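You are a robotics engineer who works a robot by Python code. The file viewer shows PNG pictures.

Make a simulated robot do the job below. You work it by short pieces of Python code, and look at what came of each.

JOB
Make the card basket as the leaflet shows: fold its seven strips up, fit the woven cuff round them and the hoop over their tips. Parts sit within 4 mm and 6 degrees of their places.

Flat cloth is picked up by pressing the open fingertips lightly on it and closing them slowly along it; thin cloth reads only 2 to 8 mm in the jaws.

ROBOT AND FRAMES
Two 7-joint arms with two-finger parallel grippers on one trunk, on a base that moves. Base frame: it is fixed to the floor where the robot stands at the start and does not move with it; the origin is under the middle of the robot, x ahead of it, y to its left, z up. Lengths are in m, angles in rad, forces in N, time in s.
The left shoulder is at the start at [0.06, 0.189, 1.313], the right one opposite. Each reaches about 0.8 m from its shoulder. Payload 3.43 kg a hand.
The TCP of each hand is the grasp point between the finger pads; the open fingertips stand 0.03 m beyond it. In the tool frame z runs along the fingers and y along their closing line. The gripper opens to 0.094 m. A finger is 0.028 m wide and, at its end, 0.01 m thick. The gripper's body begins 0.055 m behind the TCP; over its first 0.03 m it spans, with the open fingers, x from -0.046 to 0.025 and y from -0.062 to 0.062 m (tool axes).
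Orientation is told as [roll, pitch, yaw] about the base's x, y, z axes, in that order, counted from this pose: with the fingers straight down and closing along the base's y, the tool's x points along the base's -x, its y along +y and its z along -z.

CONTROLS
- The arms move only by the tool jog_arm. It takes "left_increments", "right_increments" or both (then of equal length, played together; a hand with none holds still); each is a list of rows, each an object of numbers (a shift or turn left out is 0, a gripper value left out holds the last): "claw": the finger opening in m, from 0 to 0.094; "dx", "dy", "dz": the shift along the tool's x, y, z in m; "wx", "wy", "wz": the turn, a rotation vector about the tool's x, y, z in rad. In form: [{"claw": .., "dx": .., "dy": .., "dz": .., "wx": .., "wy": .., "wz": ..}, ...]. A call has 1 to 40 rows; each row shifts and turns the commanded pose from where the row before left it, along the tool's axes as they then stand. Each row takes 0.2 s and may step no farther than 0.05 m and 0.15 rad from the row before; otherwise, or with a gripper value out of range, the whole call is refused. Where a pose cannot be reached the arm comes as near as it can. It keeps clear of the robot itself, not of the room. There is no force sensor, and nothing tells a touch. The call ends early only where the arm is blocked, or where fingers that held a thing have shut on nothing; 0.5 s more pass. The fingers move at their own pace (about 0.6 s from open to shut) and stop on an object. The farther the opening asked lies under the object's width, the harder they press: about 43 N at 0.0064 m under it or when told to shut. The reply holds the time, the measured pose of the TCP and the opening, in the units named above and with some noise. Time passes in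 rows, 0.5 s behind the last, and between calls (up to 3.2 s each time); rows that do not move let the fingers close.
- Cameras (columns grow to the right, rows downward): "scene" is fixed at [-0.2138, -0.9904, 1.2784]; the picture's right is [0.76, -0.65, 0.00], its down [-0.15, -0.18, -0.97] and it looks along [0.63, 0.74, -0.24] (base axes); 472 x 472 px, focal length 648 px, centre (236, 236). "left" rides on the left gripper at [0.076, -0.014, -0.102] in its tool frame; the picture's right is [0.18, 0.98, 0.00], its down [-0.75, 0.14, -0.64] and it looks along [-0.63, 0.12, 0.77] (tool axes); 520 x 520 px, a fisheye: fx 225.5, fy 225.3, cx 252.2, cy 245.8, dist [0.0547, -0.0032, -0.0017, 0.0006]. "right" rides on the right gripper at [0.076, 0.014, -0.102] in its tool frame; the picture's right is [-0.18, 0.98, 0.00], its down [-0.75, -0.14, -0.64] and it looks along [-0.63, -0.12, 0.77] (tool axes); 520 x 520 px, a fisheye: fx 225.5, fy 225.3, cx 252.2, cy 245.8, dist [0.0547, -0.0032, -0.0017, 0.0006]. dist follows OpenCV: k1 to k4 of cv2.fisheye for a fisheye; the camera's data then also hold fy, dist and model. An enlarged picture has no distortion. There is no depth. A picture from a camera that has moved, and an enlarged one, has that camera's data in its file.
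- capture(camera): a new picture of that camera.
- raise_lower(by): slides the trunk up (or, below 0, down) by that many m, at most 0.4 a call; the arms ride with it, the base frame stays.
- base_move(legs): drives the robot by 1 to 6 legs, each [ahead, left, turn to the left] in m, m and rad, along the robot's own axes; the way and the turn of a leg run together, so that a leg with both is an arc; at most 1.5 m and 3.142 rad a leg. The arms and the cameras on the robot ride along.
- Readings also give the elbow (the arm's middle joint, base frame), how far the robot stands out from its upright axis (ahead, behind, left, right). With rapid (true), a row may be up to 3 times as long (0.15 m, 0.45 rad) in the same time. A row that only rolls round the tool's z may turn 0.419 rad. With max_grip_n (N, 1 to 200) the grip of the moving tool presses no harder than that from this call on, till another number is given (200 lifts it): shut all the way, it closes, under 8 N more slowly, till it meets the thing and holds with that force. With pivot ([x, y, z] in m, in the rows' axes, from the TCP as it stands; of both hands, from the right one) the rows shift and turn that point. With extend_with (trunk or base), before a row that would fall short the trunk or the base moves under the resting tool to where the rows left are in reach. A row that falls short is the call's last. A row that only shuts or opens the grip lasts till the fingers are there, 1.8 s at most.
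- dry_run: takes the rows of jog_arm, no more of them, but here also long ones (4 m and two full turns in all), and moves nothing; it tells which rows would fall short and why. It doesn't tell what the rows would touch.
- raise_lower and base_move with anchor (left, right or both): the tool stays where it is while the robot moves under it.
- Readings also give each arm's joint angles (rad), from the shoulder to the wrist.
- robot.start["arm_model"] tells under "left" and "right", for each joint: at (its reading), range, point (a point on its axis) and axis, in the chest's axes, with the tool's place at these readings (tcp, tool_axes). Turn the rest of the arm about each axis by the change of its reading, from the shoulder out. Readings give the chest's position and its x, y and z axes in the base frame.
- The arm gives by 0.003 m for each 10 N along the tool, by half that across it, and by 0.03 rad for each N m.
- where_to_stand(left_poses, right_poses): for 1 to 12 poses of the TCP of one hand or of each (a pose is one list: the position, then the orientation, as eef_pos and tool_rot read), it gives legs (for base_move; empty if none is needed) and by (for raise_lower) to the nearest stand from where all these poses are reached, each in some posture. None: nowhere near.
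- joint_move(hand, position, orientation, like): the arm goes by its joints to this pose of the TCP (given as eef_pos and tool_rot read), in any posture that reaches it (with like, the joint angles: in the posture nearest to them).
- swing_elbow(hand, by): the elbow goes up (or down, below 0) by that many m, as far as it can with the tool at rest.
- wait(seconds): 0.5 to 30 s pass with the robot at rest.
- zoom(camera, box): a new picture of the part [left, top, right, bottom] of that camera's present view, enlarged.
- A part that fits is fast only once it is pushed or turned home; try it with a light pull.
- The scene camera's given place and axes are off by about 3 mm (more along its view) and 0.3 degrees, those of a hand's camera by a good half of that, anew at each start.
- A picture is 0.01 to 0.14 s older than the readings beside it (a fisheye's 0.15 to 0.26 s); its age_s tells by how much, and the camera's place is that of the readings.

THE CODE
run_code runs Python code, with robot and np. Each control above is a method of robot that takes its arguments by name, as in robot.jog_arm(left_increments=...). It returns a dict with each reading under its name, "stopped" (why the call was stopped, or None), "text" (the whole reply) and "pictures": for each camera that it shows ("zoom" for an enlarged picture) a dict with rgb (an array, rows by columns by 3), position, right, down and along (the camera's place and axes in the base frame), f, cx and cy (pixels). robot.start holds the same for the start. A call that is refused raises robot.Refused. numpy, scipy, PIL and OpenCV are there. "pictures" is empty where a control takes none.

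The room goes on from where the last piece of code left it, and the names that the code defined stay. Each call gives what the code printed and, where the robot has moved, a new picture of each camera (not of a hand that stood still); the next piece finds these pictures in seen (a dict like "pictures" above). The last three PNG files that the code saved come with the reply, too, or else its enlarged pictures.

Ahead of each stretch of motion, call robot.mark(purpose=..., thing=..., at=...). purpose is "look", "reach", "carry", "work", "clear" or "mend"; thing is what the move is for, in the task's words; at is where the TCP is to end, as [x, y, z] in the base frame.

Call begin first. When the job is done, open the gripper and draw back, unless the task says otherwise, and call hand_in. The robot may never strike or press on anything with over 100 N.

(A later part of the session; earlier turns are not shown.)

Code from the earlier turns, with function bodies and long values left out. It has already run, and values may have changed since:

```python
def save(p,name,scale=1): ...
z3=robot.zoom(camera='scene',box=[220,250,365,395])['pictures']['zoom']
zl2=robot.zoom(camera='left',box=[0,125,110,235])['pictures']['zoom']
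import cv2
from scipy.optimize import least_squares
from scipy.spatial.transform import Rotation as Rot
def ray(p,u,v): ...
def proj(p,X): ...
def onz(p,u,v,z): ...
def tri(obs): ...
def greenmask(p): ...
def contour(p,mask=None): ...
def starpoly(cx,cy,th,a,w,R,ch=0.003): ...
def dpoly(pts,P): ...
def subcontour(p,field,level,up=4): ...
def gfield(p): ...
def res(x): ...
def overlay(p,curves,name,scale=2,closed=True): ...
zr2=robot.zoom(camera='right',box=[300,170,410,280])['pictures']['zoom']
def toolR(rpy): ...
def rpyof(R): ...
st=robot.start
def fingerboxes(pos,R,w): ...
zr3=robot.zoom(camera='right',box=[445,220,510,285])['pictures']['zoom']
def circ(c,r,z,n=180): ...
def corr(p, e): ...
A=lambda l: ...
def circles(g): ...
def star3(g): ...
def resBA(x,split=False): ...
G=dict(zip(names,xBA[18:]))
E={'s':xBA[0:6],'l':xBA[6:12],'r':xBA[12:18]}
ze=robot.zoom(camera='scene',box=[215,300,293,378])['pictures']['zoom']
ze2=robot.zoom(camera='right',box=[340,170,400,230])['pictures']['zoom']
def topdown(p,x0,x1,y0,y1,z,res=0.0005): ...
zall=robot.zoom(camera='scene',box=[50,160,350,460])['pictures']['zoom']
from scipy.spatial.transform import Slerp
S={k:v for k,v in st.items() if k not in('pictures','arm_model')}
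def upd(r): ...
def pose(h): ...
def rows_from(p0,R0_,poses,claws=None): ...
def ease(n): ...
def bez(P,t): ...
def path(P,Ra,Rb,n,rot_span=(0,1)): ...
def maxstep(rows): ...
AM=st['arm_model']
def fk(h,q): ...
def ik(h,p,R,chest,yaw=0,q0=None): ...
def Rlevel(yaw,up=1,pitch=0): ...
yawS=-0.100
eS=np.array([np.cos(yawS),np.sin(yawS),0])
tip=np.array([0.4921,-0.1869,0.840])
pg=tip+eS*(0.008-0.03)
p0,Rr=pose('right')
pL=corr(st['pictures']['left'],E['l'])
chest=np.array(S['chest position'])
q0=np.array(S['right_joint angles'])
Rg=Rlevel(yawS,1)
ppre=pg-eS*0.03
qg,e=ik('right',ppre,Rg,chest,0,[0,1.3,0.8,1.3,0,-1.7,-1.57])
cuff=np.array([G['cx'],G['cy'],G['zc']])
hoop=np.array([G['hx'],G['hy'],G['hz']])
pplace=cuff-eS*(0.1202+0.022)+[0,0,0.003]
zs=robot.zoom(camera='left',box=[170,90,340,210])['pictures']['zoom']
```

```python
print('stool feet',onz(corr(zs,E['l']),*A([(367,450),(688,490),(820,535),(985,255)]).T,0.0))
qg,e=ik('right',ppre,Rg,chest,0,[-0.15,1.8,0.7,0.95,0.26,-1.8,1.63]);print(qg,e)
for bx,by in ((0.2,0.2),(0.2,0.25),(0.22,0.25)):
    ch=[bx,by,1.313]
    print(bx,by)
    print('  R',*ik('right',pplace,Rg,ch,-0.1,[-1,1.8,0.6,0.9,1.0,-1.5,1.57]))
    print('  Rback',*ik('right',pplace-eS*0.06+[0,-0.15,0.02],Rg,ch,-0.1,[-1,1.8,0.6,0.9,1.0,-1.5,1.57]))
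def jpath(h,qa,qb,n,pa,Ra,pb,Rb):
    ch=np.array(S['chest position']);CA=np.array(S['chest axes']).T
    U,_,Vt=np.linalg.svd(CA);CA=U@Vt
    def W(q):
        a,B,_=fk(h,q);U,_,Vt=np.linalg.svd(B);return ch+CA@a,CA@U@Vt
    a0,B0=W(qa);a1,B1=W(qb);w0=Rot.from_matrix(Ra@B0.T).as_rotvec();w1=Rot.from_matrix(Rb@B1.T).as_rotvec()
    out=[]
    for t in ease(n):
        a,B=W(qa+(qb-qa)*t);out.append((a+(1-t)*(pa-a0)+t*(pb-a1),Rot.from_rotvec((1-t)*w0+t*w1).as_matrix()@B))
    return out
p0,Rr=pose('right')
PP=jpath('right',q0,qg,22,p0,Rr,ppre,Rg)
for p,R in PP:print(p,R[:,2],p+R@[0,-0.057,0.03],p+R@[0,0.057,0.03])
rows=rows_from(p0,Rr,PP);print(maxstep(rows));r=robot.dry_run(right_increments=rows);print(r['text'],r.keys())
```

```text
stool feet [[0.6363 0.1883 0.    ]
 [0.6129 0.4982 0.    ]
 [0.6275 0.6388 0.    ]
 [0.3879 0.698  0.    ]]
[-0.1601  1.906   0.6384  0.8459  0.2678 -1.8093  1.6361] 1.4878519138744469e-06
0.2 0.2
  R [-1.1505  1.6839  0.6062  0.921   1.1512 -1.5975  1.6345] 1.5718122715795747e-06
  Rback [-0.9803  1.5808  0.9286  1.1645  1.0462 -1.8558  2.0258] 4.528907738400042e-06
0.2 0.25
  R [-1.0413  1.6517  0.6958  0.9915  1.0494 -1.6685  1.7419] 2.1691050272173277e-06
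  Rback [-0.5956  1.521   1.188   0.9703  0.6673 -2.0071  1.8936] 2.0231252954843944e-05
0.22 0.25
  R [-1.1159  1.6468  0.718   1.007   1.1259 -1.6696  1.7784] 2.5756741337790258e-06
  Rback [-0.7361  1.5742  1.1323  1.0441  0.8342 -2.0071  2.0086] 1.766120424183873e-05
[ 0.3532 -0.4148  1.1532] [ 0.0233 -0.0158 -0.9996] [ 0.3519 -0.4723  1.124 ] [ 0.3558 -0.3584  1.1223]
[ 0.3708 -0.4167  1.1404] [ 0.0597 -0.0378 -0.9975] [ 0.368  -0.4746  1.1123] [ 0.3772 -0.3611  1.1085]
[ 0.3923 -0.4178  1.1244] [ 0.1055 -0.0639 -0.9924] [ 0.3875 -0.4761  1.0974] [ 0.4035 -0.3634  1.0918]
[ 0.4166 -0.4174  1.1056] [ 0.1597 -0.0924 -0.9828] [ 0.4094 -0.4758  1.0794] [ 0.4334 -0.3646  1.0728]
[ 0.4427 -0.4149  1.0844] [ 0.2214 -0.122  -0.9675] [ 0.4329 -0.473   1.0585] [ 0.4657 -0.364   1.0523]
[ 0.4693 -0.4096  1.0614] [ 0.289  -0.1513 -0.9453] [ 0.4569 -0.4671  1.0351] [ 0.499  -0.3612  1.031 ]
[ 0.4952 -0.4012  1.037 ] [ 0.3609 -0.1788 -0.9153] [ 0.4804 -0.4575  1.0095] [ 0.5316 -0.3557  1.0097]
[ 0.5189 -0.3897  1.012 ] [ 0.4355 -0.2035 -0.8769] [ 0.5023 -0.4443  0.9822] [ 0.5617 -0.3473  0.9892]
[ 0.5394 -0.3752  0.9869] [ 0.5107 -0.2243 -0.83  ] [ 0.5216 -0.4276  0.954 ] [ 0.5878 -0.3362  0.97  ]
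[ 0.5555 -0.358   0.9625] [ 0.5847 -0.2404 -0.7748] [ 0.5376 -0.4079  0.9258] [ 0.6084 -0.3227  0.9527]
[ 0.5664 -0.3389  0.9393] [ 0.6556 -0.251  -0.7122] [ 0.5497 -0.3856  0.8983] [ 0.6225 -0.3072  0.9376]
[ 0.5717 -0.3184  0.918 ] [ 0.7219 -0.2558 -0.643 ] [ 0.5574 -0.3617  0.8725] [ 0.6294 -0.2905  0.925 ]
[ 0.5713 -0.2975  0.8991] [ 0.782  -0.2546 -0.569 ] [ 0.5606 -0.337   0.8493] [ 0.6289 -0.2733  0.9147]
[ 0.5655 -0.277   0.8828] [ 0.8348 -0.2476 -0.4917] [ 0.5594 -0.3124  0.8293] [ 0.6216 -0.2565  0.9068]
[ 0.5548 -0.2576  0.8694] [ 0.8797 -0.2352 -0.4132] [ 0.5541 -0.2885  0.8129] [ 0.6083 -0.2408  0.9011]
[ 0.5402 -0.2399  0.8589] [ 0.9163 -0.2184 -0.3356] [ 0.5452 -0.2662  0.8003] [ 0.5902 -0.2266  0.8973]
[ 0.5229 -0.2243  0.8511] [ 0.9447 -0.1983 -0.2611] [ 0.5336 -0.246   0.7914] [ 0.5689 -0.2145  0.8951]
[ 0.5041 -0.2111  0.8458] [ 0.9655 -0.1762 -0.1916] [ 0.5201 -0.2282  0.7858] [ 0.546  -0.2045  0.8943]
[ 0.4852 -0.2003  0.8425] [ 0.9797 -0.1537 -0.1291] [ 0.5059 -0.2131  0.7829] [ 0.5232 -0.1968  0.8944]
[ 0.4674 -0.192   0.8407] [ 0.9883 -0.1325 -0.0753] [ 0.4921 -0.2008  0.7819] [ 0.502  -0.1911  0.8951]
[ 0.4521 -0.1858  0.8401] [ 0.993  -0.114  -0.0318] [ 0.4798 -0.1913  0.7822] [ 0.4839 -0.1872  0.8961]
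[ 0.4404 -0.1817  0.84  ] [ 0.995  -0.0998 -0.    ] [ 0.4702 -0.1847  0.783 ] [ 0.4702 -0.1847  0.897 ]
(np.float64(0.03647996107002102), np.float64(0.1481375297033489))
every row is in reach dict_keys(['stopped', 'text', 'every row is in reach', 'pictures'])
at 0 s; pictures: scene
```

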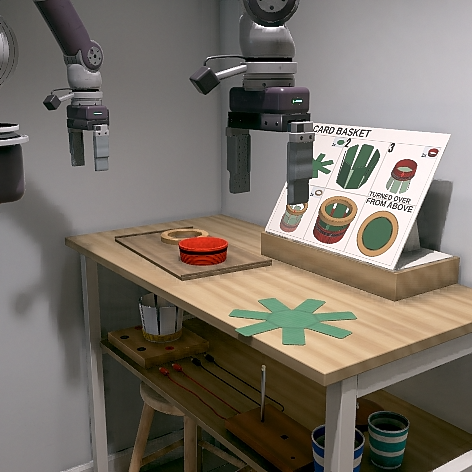

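```python
sh=np.array([0.0605,-0.1893])
def Rzyz(az,th,ro): return Rot.from_euler('ZYZ',[az,th,ro]).as_matrix()
az=lambda p:np.arctan2(p[1]-sh[1],p[0]-sh[0])
print(Rzyz(az(p0),np.pi,az(p0))); print(Rzyz(yawS,np.pi/2,np.pi/2),Rg)
ctrl=[p0,[0.42,-0.33,1.07],[0.425,-0.19,0.90],ppre]
PP=[];n=24
for t in ease(n):
    p=bez(ctrl,t);k=np.clip((t-0.5)/0.5,0,1)
    PP.append((p,Rzyz(az(p)+k*(yawS-az(ppre)),np.pi-t*np.pi/2,(1-t)*az(p0)+t*np.pi/2)))
q=q0
for p,R in PP:
    q,e=ik('right',p,R,chest,0,q);print(p,q,round(e,4))
rows=rows_from(p0,Rr,PP,[None]*10+[0.03]+[None]*(n-11));print(maxstep(rows));r=robot.dry_run(right_increments=rows);print(r['text'])
```

```text
[[-1.  0.  0.]
 [-0.  1. -0.]
 [-0. -0. -1.]]
[[ 0.0998 -0.      0.995 ]
 [ 0.995   0.     -0.0998]
 [-0.      1.      0.    ]] [[ 0.0998  0.      0.995 ]
 [ 0.995  -0.     -0.0998]
 [ 0.      1.     -0.    ]]
[ 0.3443 -0.4084  1.1575] [ 0.6573  0.3113  0.3555  1.8869 -0.0013  0.5612 -0.6332] 0.0
[ 0.3498 -0.4022  1.1505] [ 0.6343  0.3029  0.3773  1.9082 -0.0014  0.4887 -0.579 ] 0.0
[ 0.3562 -0.3943  1.1415] [ 0.606   0.2949  0.4059  1.933  -0.0016  0.3967 -0.5121] 0.0
[ 0.3632 -0.3847  1.1305] [ 0.5732  0.2891  0.442   1.9592 -0.002   0.2854 -0.4335] 0.0
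[ 0.3705 -0.3736  1.1177] [ 0.5362  0.288   0.4865  1.984  -0.0033  0.1557 -0.344 ] 0.0
[ 0.378 -0.361  1.103] [ 0.4959  0.2797  0.5635  1.9884 -0.02    0.0145 -0.2303] 0.0
[ 0.3852 -0.3472  1.0866] [ 0.4526  0.2943  0.6279  1.9974  0.0025 -0.1467 -0.1479] 0.0
[ 0.3922 -0.3324  1.0688] [ 0.4074  0.3223  0.6999  1.9928  0.0009 -0.3198 -0.0352] 0.0
[ 0.3986 -0.3169  1.0498] [ 0.3608  0.3672  0.7758  1.9717  0.0004 -0.5007  0.0814] 0.0
[ 0.4045 -0.301   1.0299] [ 0.3138  0.4292  0.854   1.9294  0.0002 -0.6825  0.2016] 0.0
[ 0.4098 -0.285   1.0095] [ 0.2673  0.5077  0.9305  1.8642  0.0001 -0.858   0.3242] 0.0
[ 0.4144 -0.2693  0.9891] [ 0.2222  0.6027  0.9978  1.7788  0.0001 -1.0215  0.4481] 0.0
[ 0.4185 -0.2544  0.9689] [ 0.1695  0.7113  1.0519  1.6761  0.0194 -1.168   0.5793] 0.0
[ 0.422  -0.2404  0.9494] [ 0.1176  0.83    1.0893  1.5614  0.0415 -1.2948  0.7113] 0.0
[ 0.4251 -0.2277  0.9309] [ 0.0679  0.9551  1.1087  1.4402  0.0665 -1.4015  0.8417] 0.0
[ 0.4278 -0.2166  0.9138] [ 0.0215  1.0826  1.1107  1.3179  0.0939 -1.489   0.9682] 0.0
[ 0.4301 -0.2071  0.8983] [-0.0205  1.2088  1.0974  1.1985  0.1227 -1.5591  1.0883] 0.0
[ 0.4322 -0.1993  0.8846] [-0.0571  1.3305  1.0716  1.0853  0.1514 -1.614   1.1999] 0.0
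[ 0.434  -0.1931  0.8727] [-0.0879  1.4453  1.0366  0.9806  0.1788 -1.6559  1.3012] 0.0
[ 0.4357 -0.1886  0.8627] [-0.1126  1.5511  0.9957  0.8859  0.2034 -1.6871  1.3907] 0.0
[ 0.4372 -0.1855  0.8545] [-0.1314  1.6462  0.9522  0.8026  0.2246 -1.7095  1.4675] 0.0
[ 0.4385 -0.1834  0.8481] [-0.1451  1.7287  0.9093  0.7318  0.2417 -1.7249  1.531 ] 0.0
[ 0.4395 -0.1823  0.8433] [-0.1544  1.7968  0.8703  0.6746  0.2548 -1.7349  1.5809] 0.0
[ 0.4404 -0.1817  0.84  ] [-0.1601  1.8483  0.8386  0.6325  0.2639 -1.7409  1.617 ] 0.0
(np.float64(0.026420248135382008), np.float64(0.13819481107853215))
every row is in reach
at 0 s; pictures: scene
```

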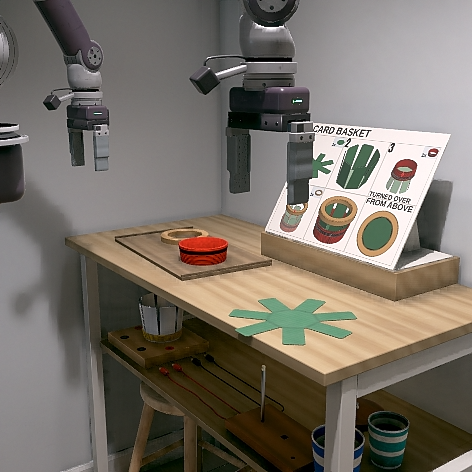

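```python
zfl=robot.zoom(camera='left',box=[90,160,410,340])['pictures']['zoom']
zfr=robot.zoom(camera='right',box=[100,160,420,340])['pictures']['zoom']
CMD={'left':pose('left'),'right':pose('right')}
def show(r,hs=('left','right')):
    print('stopped:',r['stopped'],'t',r.get('clock'))
    for h in hs: print(h,r[h+'_eef_pos'],r[h+'_tool_rot'],r[h+'_gripper_width'],r[h+'_joint angles'])
    print('chest',r['chest position'],r['robot x, y, heading'])
robot.mark(purpose='reach',thing='overhanging strip of the card blank',at=[float(v) for v in pg])
r=upd(robot.jog_arm(right_increments=rows));CMD['right']=PP[-1];print(r['text']);print(PP[-1][0],rpyof(PP[-1][1]));print(pose('right')[1])
```

```text
clock: 5.7
left_eef_pos: [0.469, 0.2838, 1.1177]
left_tool_rot: [0.0, 0.0, -0.001]
left_gripper_width: 0.094
left_joint angles: [0.229, 0.646, 0.166, 1.717, 0.0, 0.613, -0.229]
left_elbow: [0.2904, 0.242, 1.5254]
right_eef_pos: [0.4413, -0.1799, 0.8417]
right_tool_rot: [1.573, 0.0, -1.669]
right_gripper_width: 0.0295
right_joint angles: [-0.159, 1.841, 0.845, 0.632, 0.26, -1.745, 1.614]
right_elbow: [0.2491, -0.1571, 1.1121]
right joints allow a turn about the tool's z of: [1.396, -4.538]
trunk travel left (down, up): [-0.885, 0.105]
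robot x, y, heading: [-0.0007, 0.0039, 0.0]
stands out: [0.519, 0.23, 0.346, 0.263]
chest position: [0.0035, 0.0006, 1.3131]
chest axes: [[1.0, 0.0, -0.0018], [0.0, 1.0, -0.0004], [0.0018, 0.0004, 1.0]]
[ 0.4404 -0.1817  0.84  ] [ 1.5708 -0.     -1.6708]
[[ 0.098  -0.0022  0.9952]
 [ 0.9952  0.0002 -0.098 ]
 [ 0.      1.      0.0022]]
at 6 s; pictures: scene, right, 032_zoom.png, 033_zoom.png
```

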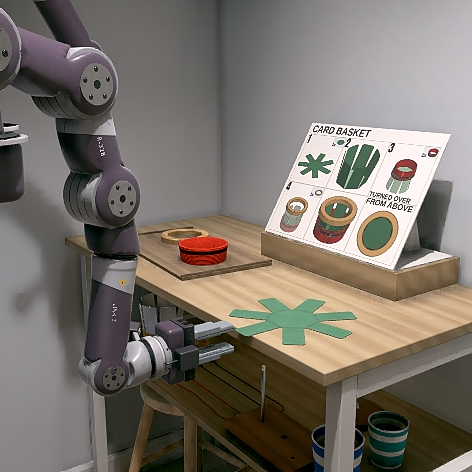

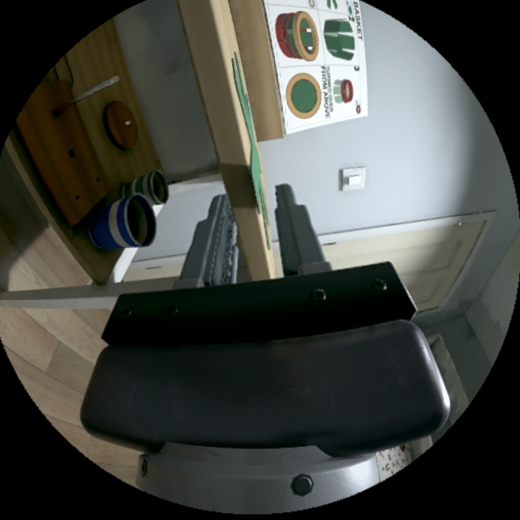

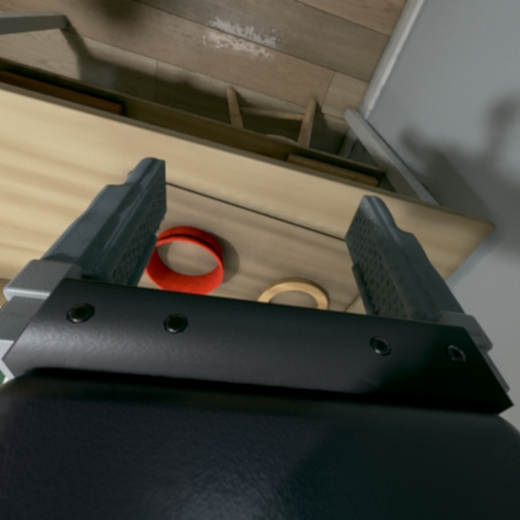

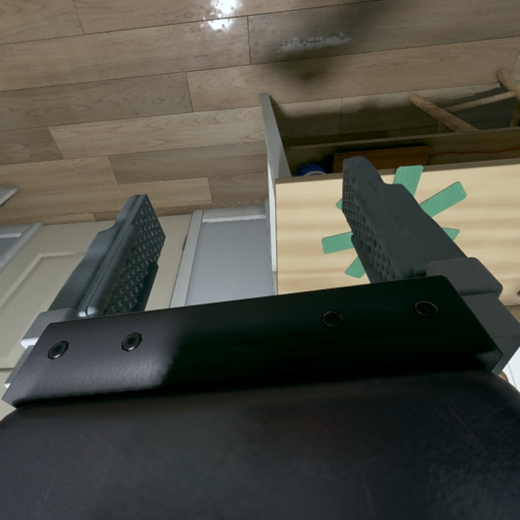

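```python
for i in range(3):
    for c in('left','right'):
        p=robot.capture(camera=c)['pictures'][c];print(c,p['position'],p['along'],p['right'])
z4=robot.zoom(camera='right',box=[195,140,315,260])['pictures']['zoom']
z5=robot.zoom(camera='scene',box=[190,295,270,375])['pictures']['zoom']
z6=robot.zoom(camera='left',box=[10,100,70,160])['pictures']['zoom']
p,R=pose('right');fb=fingerboxes(p,R,0.03)
edge=lambda z:np.array([[0.5032+(y+0.187)*0.0954,y,z] for y in np.linspace(-0.39,-0.13,8)])
overlay(corr(z4,E['r']),[star3(G),*fb,edge(0.8395),edge(0.8145)],'a.png')
overlay(corr(z5,E['s']),[star3(G),*fb,edge(0.8395),edge(0.8145)],'b.png')
overlay(corr(z6,E['l']),[star3(G),*fb,edge(0.8395),edge(0.8145)],'c.png')
```

```text
left [0.3933 0.2699 1.2193] [ 0.6299  0.1165 -0.7679] [-0.1833  0.983  -0.0012]
right [ 0.346  -0.0949  0.8544] [ 0.7013 -0.7033 -0.1164] [-0.0184 -0.1811  0.9833]
left [0.3933 0.2699 1.2193] [ 0.6299  0.1165 -0.7679] [-0.1833  0.983  -0.0012]
right [ 0.346  -0.0949  0.8544] [ 0.7013 -0.7033 -0.1164] [-0.0184 -0.1811  0.9833]
left [0.3933 0.2699 1.2193] [ 0.6299  0.1165 -0.7679] [-0.1833  0.983  -0.0012]
right [ 0.346  -0.0949  0.8544] [ 0.7013 -0.7033 -0.1164] [-0.0184 -0.1811  0.9833]
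at 6 s; pictures: a.png, b.png, c.png
```

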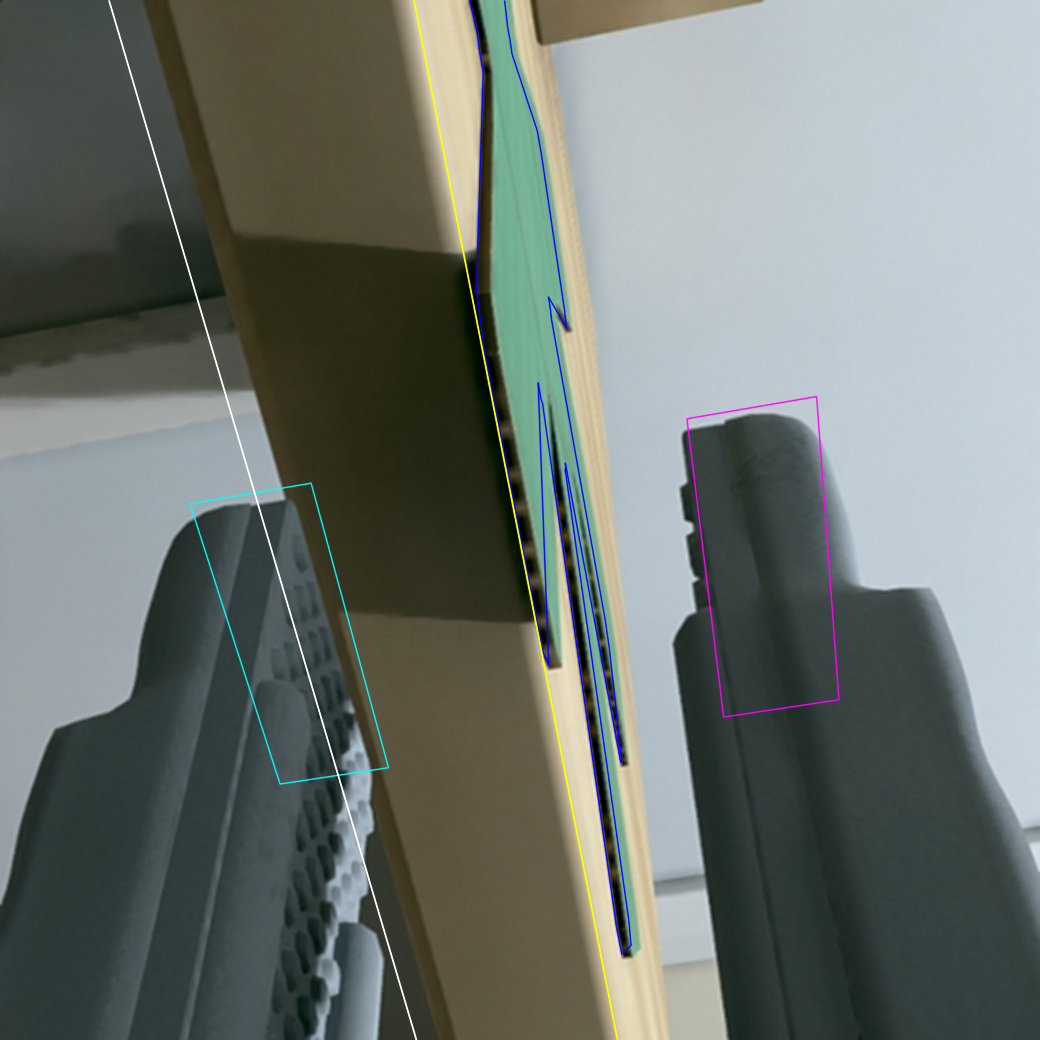

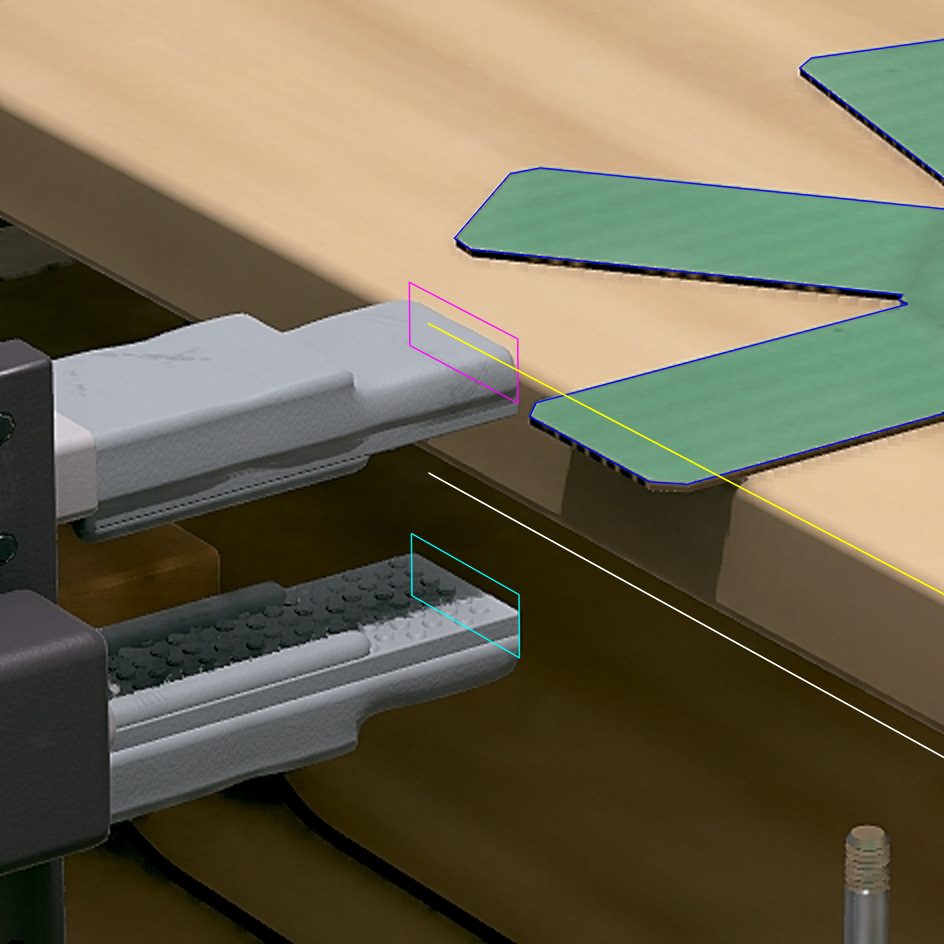

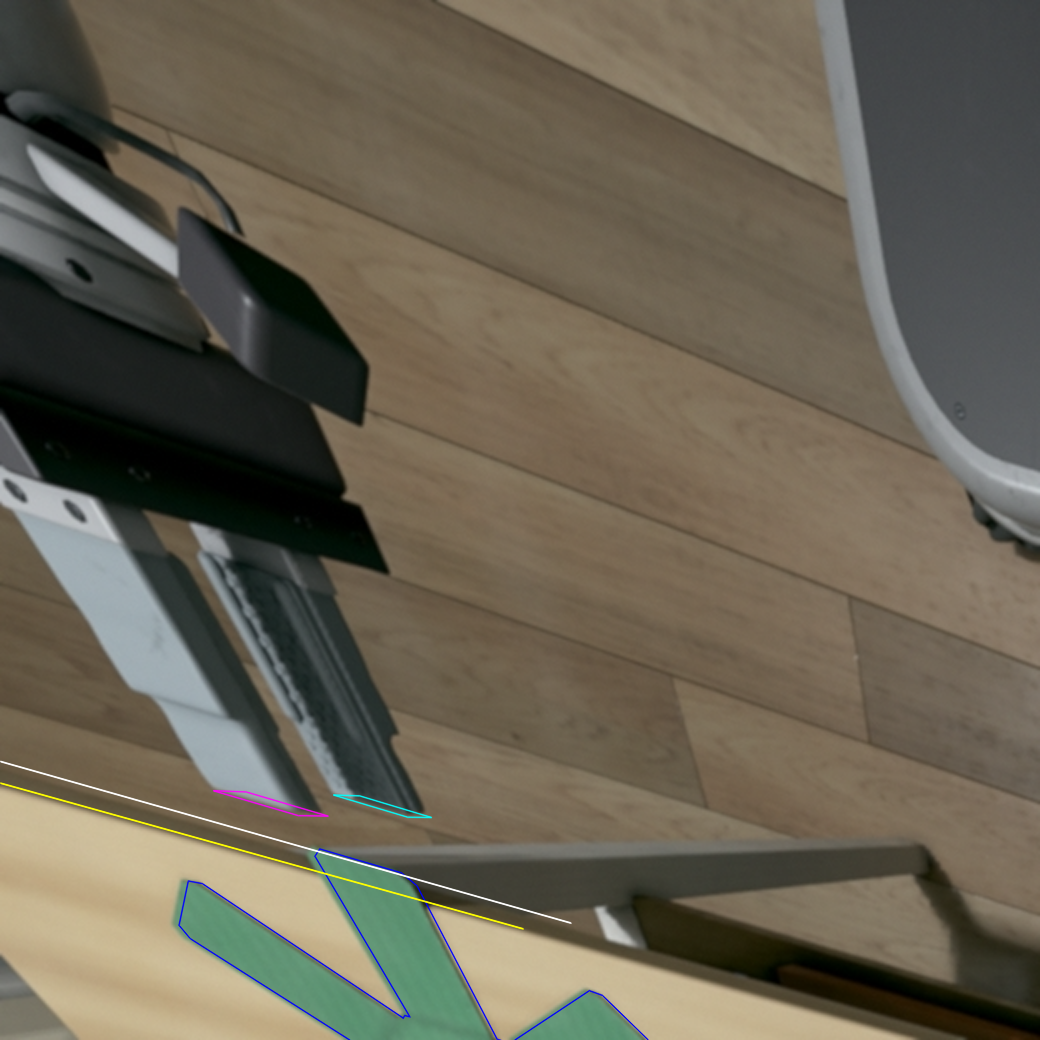

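```python
def go(h,poses,claws=None,**kw):
    rows=rows_from(*CMD[h],poses,claws)
    r=upd(robot.jog_arm(**{h+'_increments':rows},**kw));CMD[h]=poses[-1]
    show(r,(h,));print('cmd',CMD[h][0],rpyof(CMD[h][1]))
    LOG.append((h,CMD[h],pose(h)))
    return r
LOG=[]
p,R=CMD['right']
r=go('right',path([p,p+eS*0.0305],R,R,4),[0.018,None,None,None])
z4=robot.zoom(camera='right',box=[205,140,305,240])['pictures']['zoom']
z5=robot.zoom(camera='scene',box=[200,295,280,375])['pictures']['zoom']
z6=robot.zoom(camera='left',box=[15,115,55,155])['pictures']['zoom']
save(z4,'a.png',2);save(z5,'b.png',2);save(z6,'c.png',2)
```

```text
stopped: None t 6.7
right [0.4712, -0.1842, 0.8425] [1.573, -0.002, -1.669] 0.0175 [-0.119, 1.841, 0.794, 0.613, 0.218, -1.677, 1.592]
chest [0.0037, 0.0004, 1.3131] [-0.0007, 0.0039, 0.0]
cmd [ 0.4707 -0.1848  0.84  ] [ 1.5708 -0.     -1.6708]
at 7 s; pictures: scene, right, a.png, b.png, c.png
```

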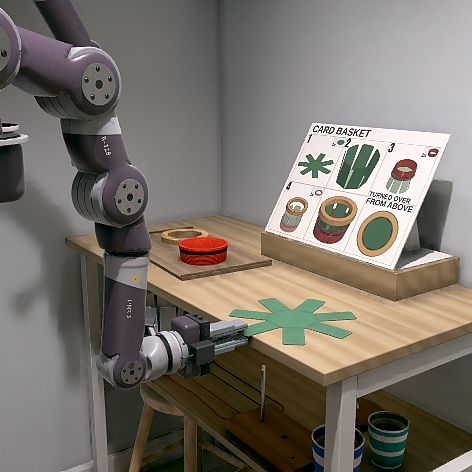

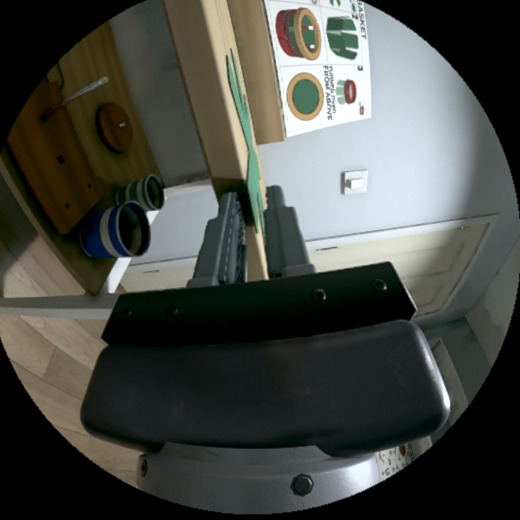

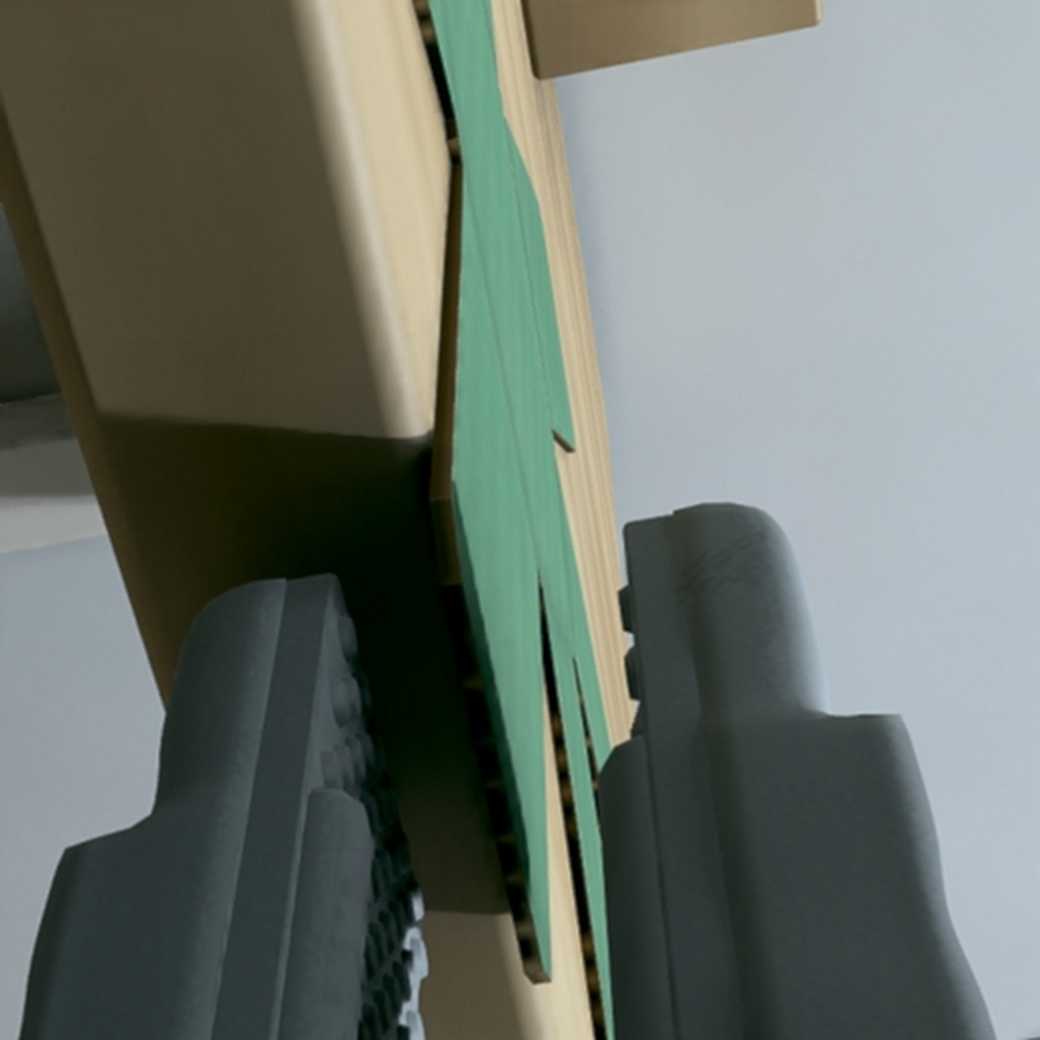

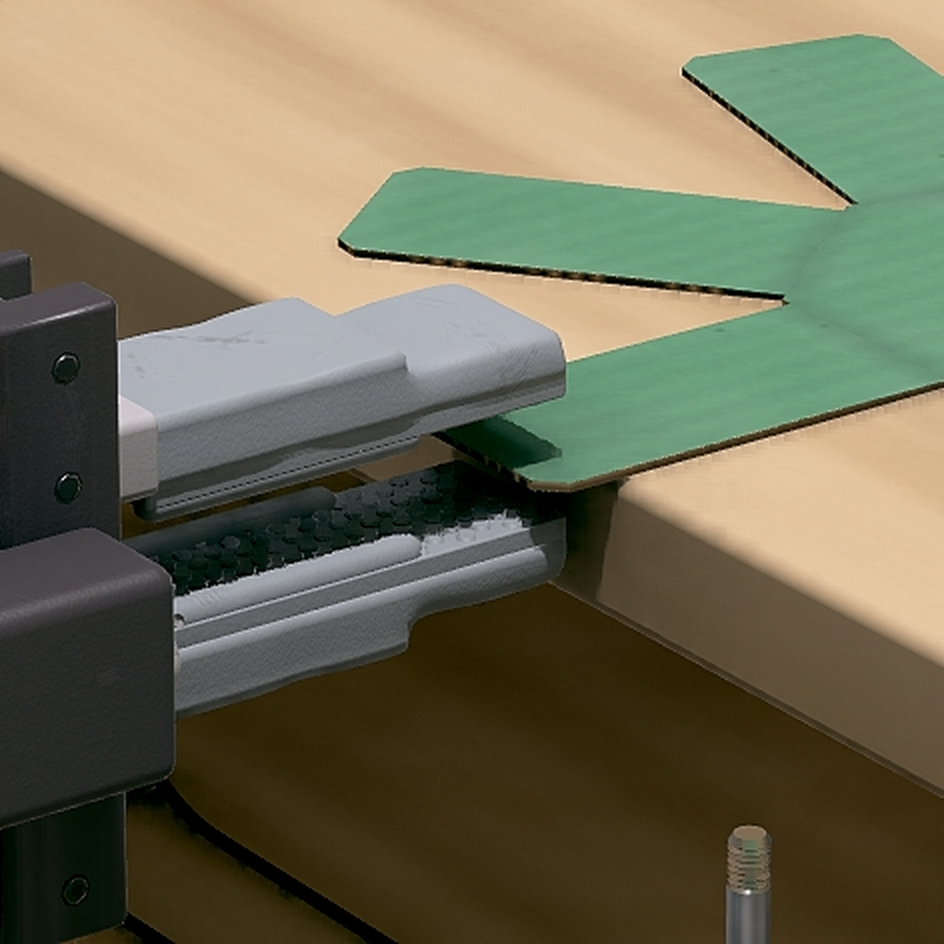

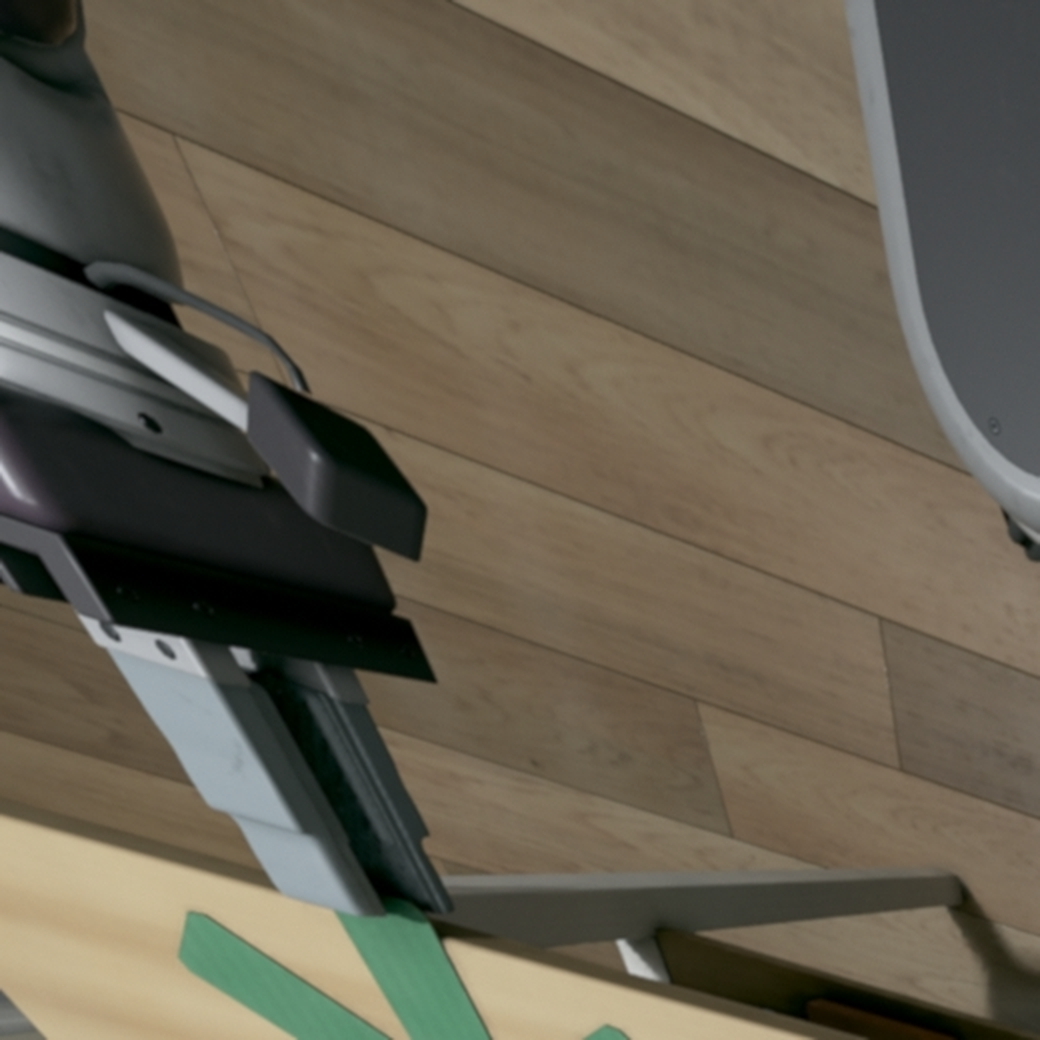

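```python
p,R=CMD['right']
r=go('right',[(p,R)],[0.0])
robot.mark(purpose='carry',thing='card blank',at=[float(v) for v in pplace])
r=go('right',path([p,p+[0,0,0.04]],R,R,6))
z5=robot.zoom(camera='scene',box=[205,230,365,390])['pictures']['zoom']
z4=robot.zoom(camera='right',box=[150,40,350,240])['pictures']['zoom']
save(z4,'a.png',2);save(z5,'b.png',2)
```

```text
stopped: None t 7.3
right [0.4713, -0.184, 0.8427] [1.571, -0.002, -1.669] 0.0003 [-0.119, 1.838, 0.796, 0.614, 0.218, -1.676, 1.59]
chest [0.0036, 0.0006, 1.3131] [-0.0007, 0.0039, 0.0]
cmd [ 0.4707 -0.1848  0.84  ] [ 1.5708 -0.     -1.6708]
stopped: None t 8.9
right [0.4707, -0.1848, 0.8808] [1.569, -0.003, -1.669] 0.0003 [-0.115, 1.618, 0.935, 0.761, 0.216, -1.74, 1.606]
chest [0.0036, 0.0006, 1.3131] [-0.0007, 0.0039, 0.0]
cmd [ 0.4707 -0.1848  0.88  ] [ 1.5708 -0.     -1.6708]
at 9 s; pictures: scene, right, a.png, b.png
```

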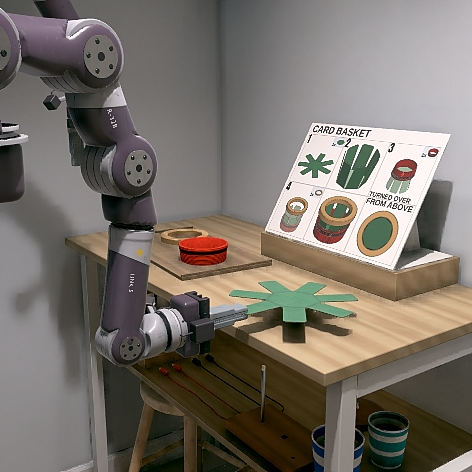

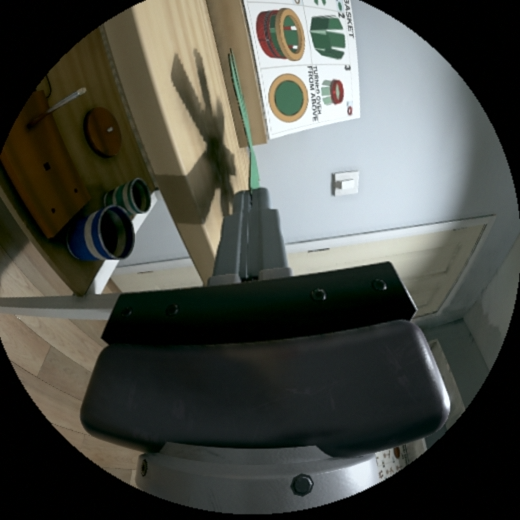

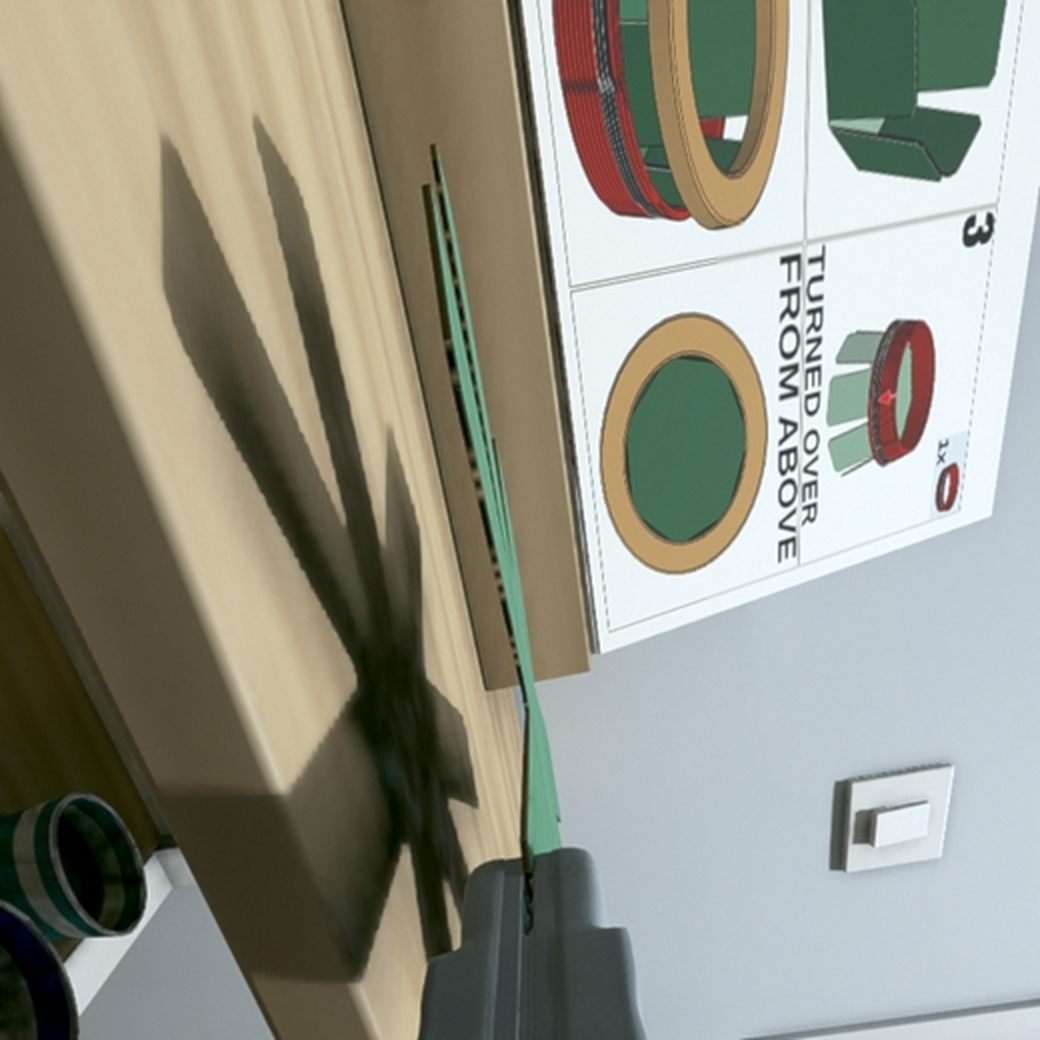

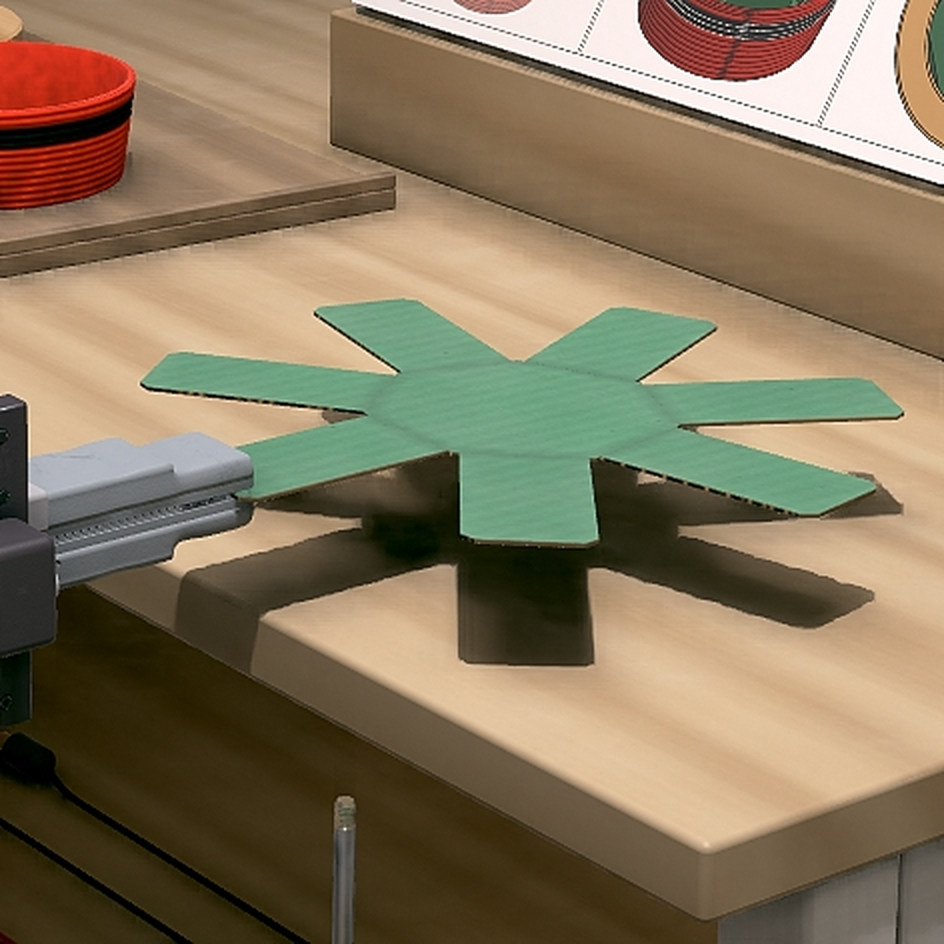

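```python
def starres(x,views,out=False):
    P=starpoly(0,0,np.pi,G['ba'],G['bw'],G['bR'],0.004);P3=np.c_[P,np.zeros(len(P))]@Rot.from_euler('xyz',x[3:6]).as_matrix().T+x[:3]
    if out:return P3
    return np.concatenate([dpoly(c,proj(p,P3)) for p,c in views])
z6=robot.zoom(camera='left',box=[2,130,90,235])['pictures']['zoom']
views=[(corr(z5,E['s']),subcontour(z5,gfield(z5),12)[::4]),(corr(z6,E['l']),subcontour(z6,gfield(z6),12)[::4])]
s=least_squares(starres,[0.611,-0.2,0.875,0,0.03,-0.1],args=(views,),loss='cauchy',x_scale=[.01]*3+[.1]*3);print(s.x,np.median(s.fun))
p,R=CMD['right'];BX,BY=0.20,0.21
pc=np.array([pplace[0]-BX,pplace[1]-BY,0.935])
PP=path([p,p+[-0.01,0.03,0.05],pc],R,R,11)
rows=rows_from(p,R,PP);print(maxstep(rows));print(robot.dry_run(right_increments=rows)['text'])
print(robot.dry_run(right_increments=rows_from(p,R,PP+path([pc,pc+[0,0,-0.043]],R,R,3)+path([pc+[0,0,-0.043],pc+[-0.03,0,-0.043]],R,R,3)))['text'])
```

```text
[ 0.6109 -0.201   0.8795 -0.0039  0.0271 -0.1052] 0.33222852343426423
(np.float64(0.031374046356050095), np.float64(0.0))
right hand would fall short: row 10, 11 (row 10: the arm would meet the robot's body; short by 0.024 m and 0.0 rad; the last pose is in reach with the trunk moved by -0.35 m; with extend_with the robot looks for a place from which the rows are in reach)
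right hand would fall short: row 10, 11, 12, 13, 14, 15, 16, 17 (row 10: the arm would meet the robot's body; short by 0.024 m and 0.0 rad; the last pose is in reach with the trunk moved by -0.4 m; with extend_with the robot looks for a place from which the rows are in reach)
at 9 s; pictures: scene, 055_zoom.png
```

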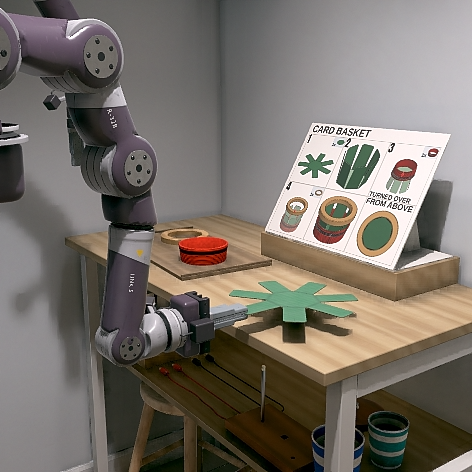

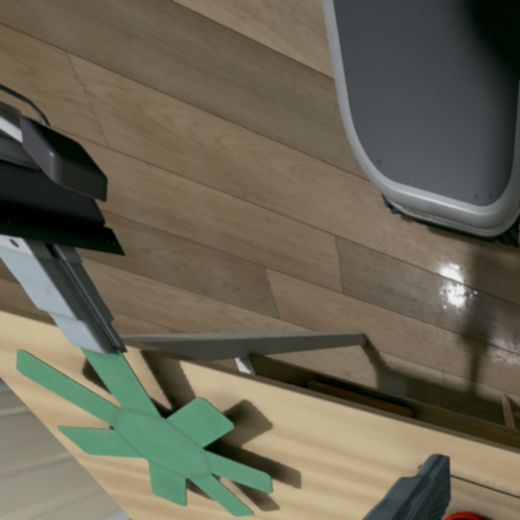

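```python
def rel(P,R,b):
    Z=Rot.from_euler('z',b[2]).as_matrix();return Z.T@(P-[b[0],b[1],0]),Z.T@R
p,R=CMD['right']
for b in [(0.16,0.22,-0.2),(0.15,0.25,-0.3),(0.14,0.25,-0.35),(0.16,0.28,-0.3),(0.14,0.28,-0.4)]:
  for yw in (-0.1,0.0):
    e_=np.array([np.cos(yw),np.sin(yw),0]);Rp=Rlevel(yw);pp=cuff-e_*0.1415+[0,0,0.002]
    L=[rel(pp+[0,0,0.043],Rp,b),rel(pp,Rp,b),rel(pp-e_*0.03,Rp,b)]
    t=robot.dry_run(right_increments=rows_from(p,R,path([p,L[0][0]],R,L[0][1],8)+L[1:]))['text']
    print(b,yw,L[0][0],t[:130])
  ch=[b[0]+.003,b[1],1.313]
  print('  R',*ik('right',pp,Rp,ch,b[2],[-1,1.8,0.6,0.9,1.0,-1.5,1.57]))
  print('  Lpress',*ik('left',cuff+[0,0,-0.012],toolR([0,0,-0.3]),ch,b[2]))
  print('  Lhoop',*ik('left',hoop+[0,0,0.02],toolR([0,0,-0.1]),ch,b[2]))
```

```text
(0.16, 0.22, -0.2) -0.1 [0.41   0.0834 0.935 ] right hand would fall short: row 7, 8, 9, 10 (row 7: the arm would meet the robot's body; short by 0.02 m and 0.017 rad; the last 
(0.16, 0.22, -0.2) 0.0 [0.4122 0.0694 0.935 ] right hand would fall short: row 9, 10 (row 9: the arm would meet the robot's body; short by 0.038 m and 0.0 rad; the last pose is
  R [-0.9664  1.682   0.6199  0.9283  0.7682 -1.6331  1.6328] 2.2193346840545706e-06
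  Lpress [-0.1862  1.5229  0.0482  0.9728 -0.      0.5991  0.0863] 1.2537935451240048e-05
  Lhoop [ 0.209   1.884  -0.2105  0.5064 -0.0008  0.9599 -0.1085] 0.0014848409852648964
(0.15, 0.25, -0.3) -0.1 [0.4181 0.0982 0.935 ] right hand would fall short: row 8, 9, 10 (row 8: the arm would meet the robot's body; short by 0.011 m and 0.017 rad; the last po
(0.15, 0.25, -0.3) 0.0 [0.4216 0.0845 0.935 ] right hand would fall short: row 9, 10 (row 9: the arm would meet the robot's body; short by 0.019 m and 0.0 rad; the last pose is
  R [-0.9109  1.6864  0.6103  0.9191  0.612  -1.6301  1.614 ] 3.2637952253128117e-06
  Lpress [-0.1279  1.5295  0.0433  0.9637 -0.0002  0.6064  0.1281] 1.2937336256911152e-05
  Lhoop [ 0.2728  1.7864 -0.1232  0.5878 -0.001   0.8917 -0.0721] 5.0359655494619985e-05
(0.14, 0.25, -0.35) -0.1 [0.422  0.1224 0.935 ] right hand would fall short: row 8, 9, 10 (row 8: the arm would meet the robot's body; short by 0.021 m and 0.017 rad; the last po
(0.14, 0.25, -0.35) 0.0 [0.4262 0.1089 0.935 ] right hand would fall short: row 9, 10 (row 9: the arm would meet the robot's body; short by 0.022 m and 0.0 rad; the last pose is
  R [-0.9201  1.7049  0.5736  0.8843  0.5701 -1.5873  1.583 ] 3.1835755174979896e-06
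  Lpress [-0.0657  1.527   0.045   0.9674 -0.0004  0.6035  0.1161] 1.2738181790534082e-05
  Lhoop [ 0.3335  1.8101 -0.1362  0.5542 -0.0011  0.9145 -0.0828] 6.0153671260469625e-05
(0.16, 0.28, -0.3) -0.1 [0.4174 0.0666 0.935 ] right hand would fall short: row 9, 10 (row 9: the arm would meet the robot's body; short by 0.029 m and 0.0 rad; the last pose is
(0.16, 0.28, -0.3) 0.0 [0.4209 0.0529 0.935 ] right hand would fall short: row 9, 10 (row 9: the arm would meet the robot's body; short by 0.007 m and 0.0 rad; the last pose is
  R [-0.8334  1.6662  0.6613  0.9649  0.5382 -1.6991  1.6486] 4.594066383381703e-06
  Lpress [-0.1903  1.5492  0.0297  0.9354  0.      0.6286  0.1904] 1.420645448703359e-05
  Lhoop [ 0.2161  1.7054 -0.0765  0.702  -0.0009  0.812  -0.0154] 3.0639354244620606e-05
(0.14, 0.28, -0.4) -0.1 [0.4271 0.1157 0.935 ] right hand would fall short: row 9, 10 (row 9: the arm would meet the robot's body; short by 0.031 m and 0.0 rad; the last pose is
(0.14, 0.28, -0.4) 0.0 [0.4319 0.1024 0.935 ] right hand would fall short: row 9, 10 (row 9: the arm would meet the robot's body; short by 0.01 m and 0.0 rad; the last pose is 
  R [-0.8576  1.697   0.5889  0.8981  0.4579 -1.6075  1.5904] 4.30903922006442e-06
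  Lpress [-0.0654  1.5412  0.0353  0.947  -0.0003  0.6196  0.1657] 1.3628111520649758e-05
  Lhoop [ 0.3389  1.7342 -0.0936  0.6613 -0.0011  0.8408 -0.0381] 3.605550678810067e-05
at 9 s; pictures: scene
```

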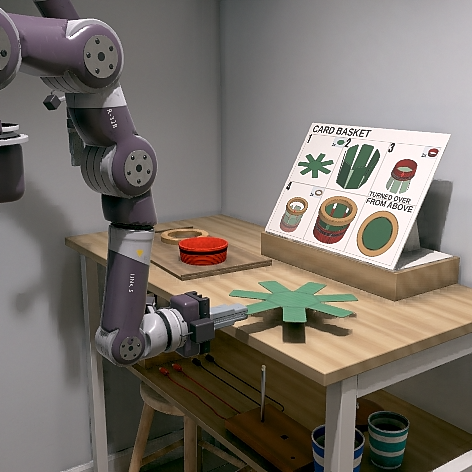

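```python
import time
t0=time.time()
p,R=CMD['right']
for yw in (0.0,0.3):
  print('yaw',yw)
  for x in (0.33,0.36,0.39,0.42,0.45,0.48):
    line=[]
    for y in (-0.15,-0.1,-0.05,0,0.05,0.1):
        Rp=Rlevel(yw);pp=np.array([x,y,0.892])
        t=robot.dry_run(right_increments=rows_from(p,R,path([p,pp+[0,0,0.04]],R,Rp,3)+[(pp,Rp)]))['text']
        line.append('ok  ' if 'every row' in t else ('body' if 'body' in t else 'oth '))
    print(x,line)
print(time.time()-t0)
```

```text
yaw 0.0
0.33 ['body', 'body', 'body', 'body', 'body', 'body']
0.36 ['ok  ', 'body', 'body', 'body', 'body', 'body']
0.39 ['ok  ', 'ok  ', 'body', 'body', 'body', 'body']
0.42 ['ok  ', 'ok  ', 'ok  ', 'body', 'body', 'body']
0.45 ['ok  ', 'ok  ', 'ok  ', 'ok  ', 'body', 'body']
0.48 ['ok  ', 'ok  ', 'ok  ', 'ok  ', 'body', 'body']
yaw 0.3
0.33 ['ok  ', 'body', 'body', 'body', 'body', 'body']
0.36 ['ok  ', 'ok  ', 'ok  ', 'body', 'body', 'body']
0.39 ['ok  ', 'ok  ', 'ok  ', 'ok  ', 'body', 'body']
0.42 ['ok  ', 'ok  ', 'ok  ', 'ok  ', 'ok  ', 'body']
0.45 ['ok  ', 'ok  ', 'ok  ', 'ok  ', 'ok  ', 'body']
0.48 ['ok  ', 'ok  ', 'ok  ', 'ok  ', 'ok  ', 'ok  ']
7.744739294052124
at 9 s; pictures: scene
```

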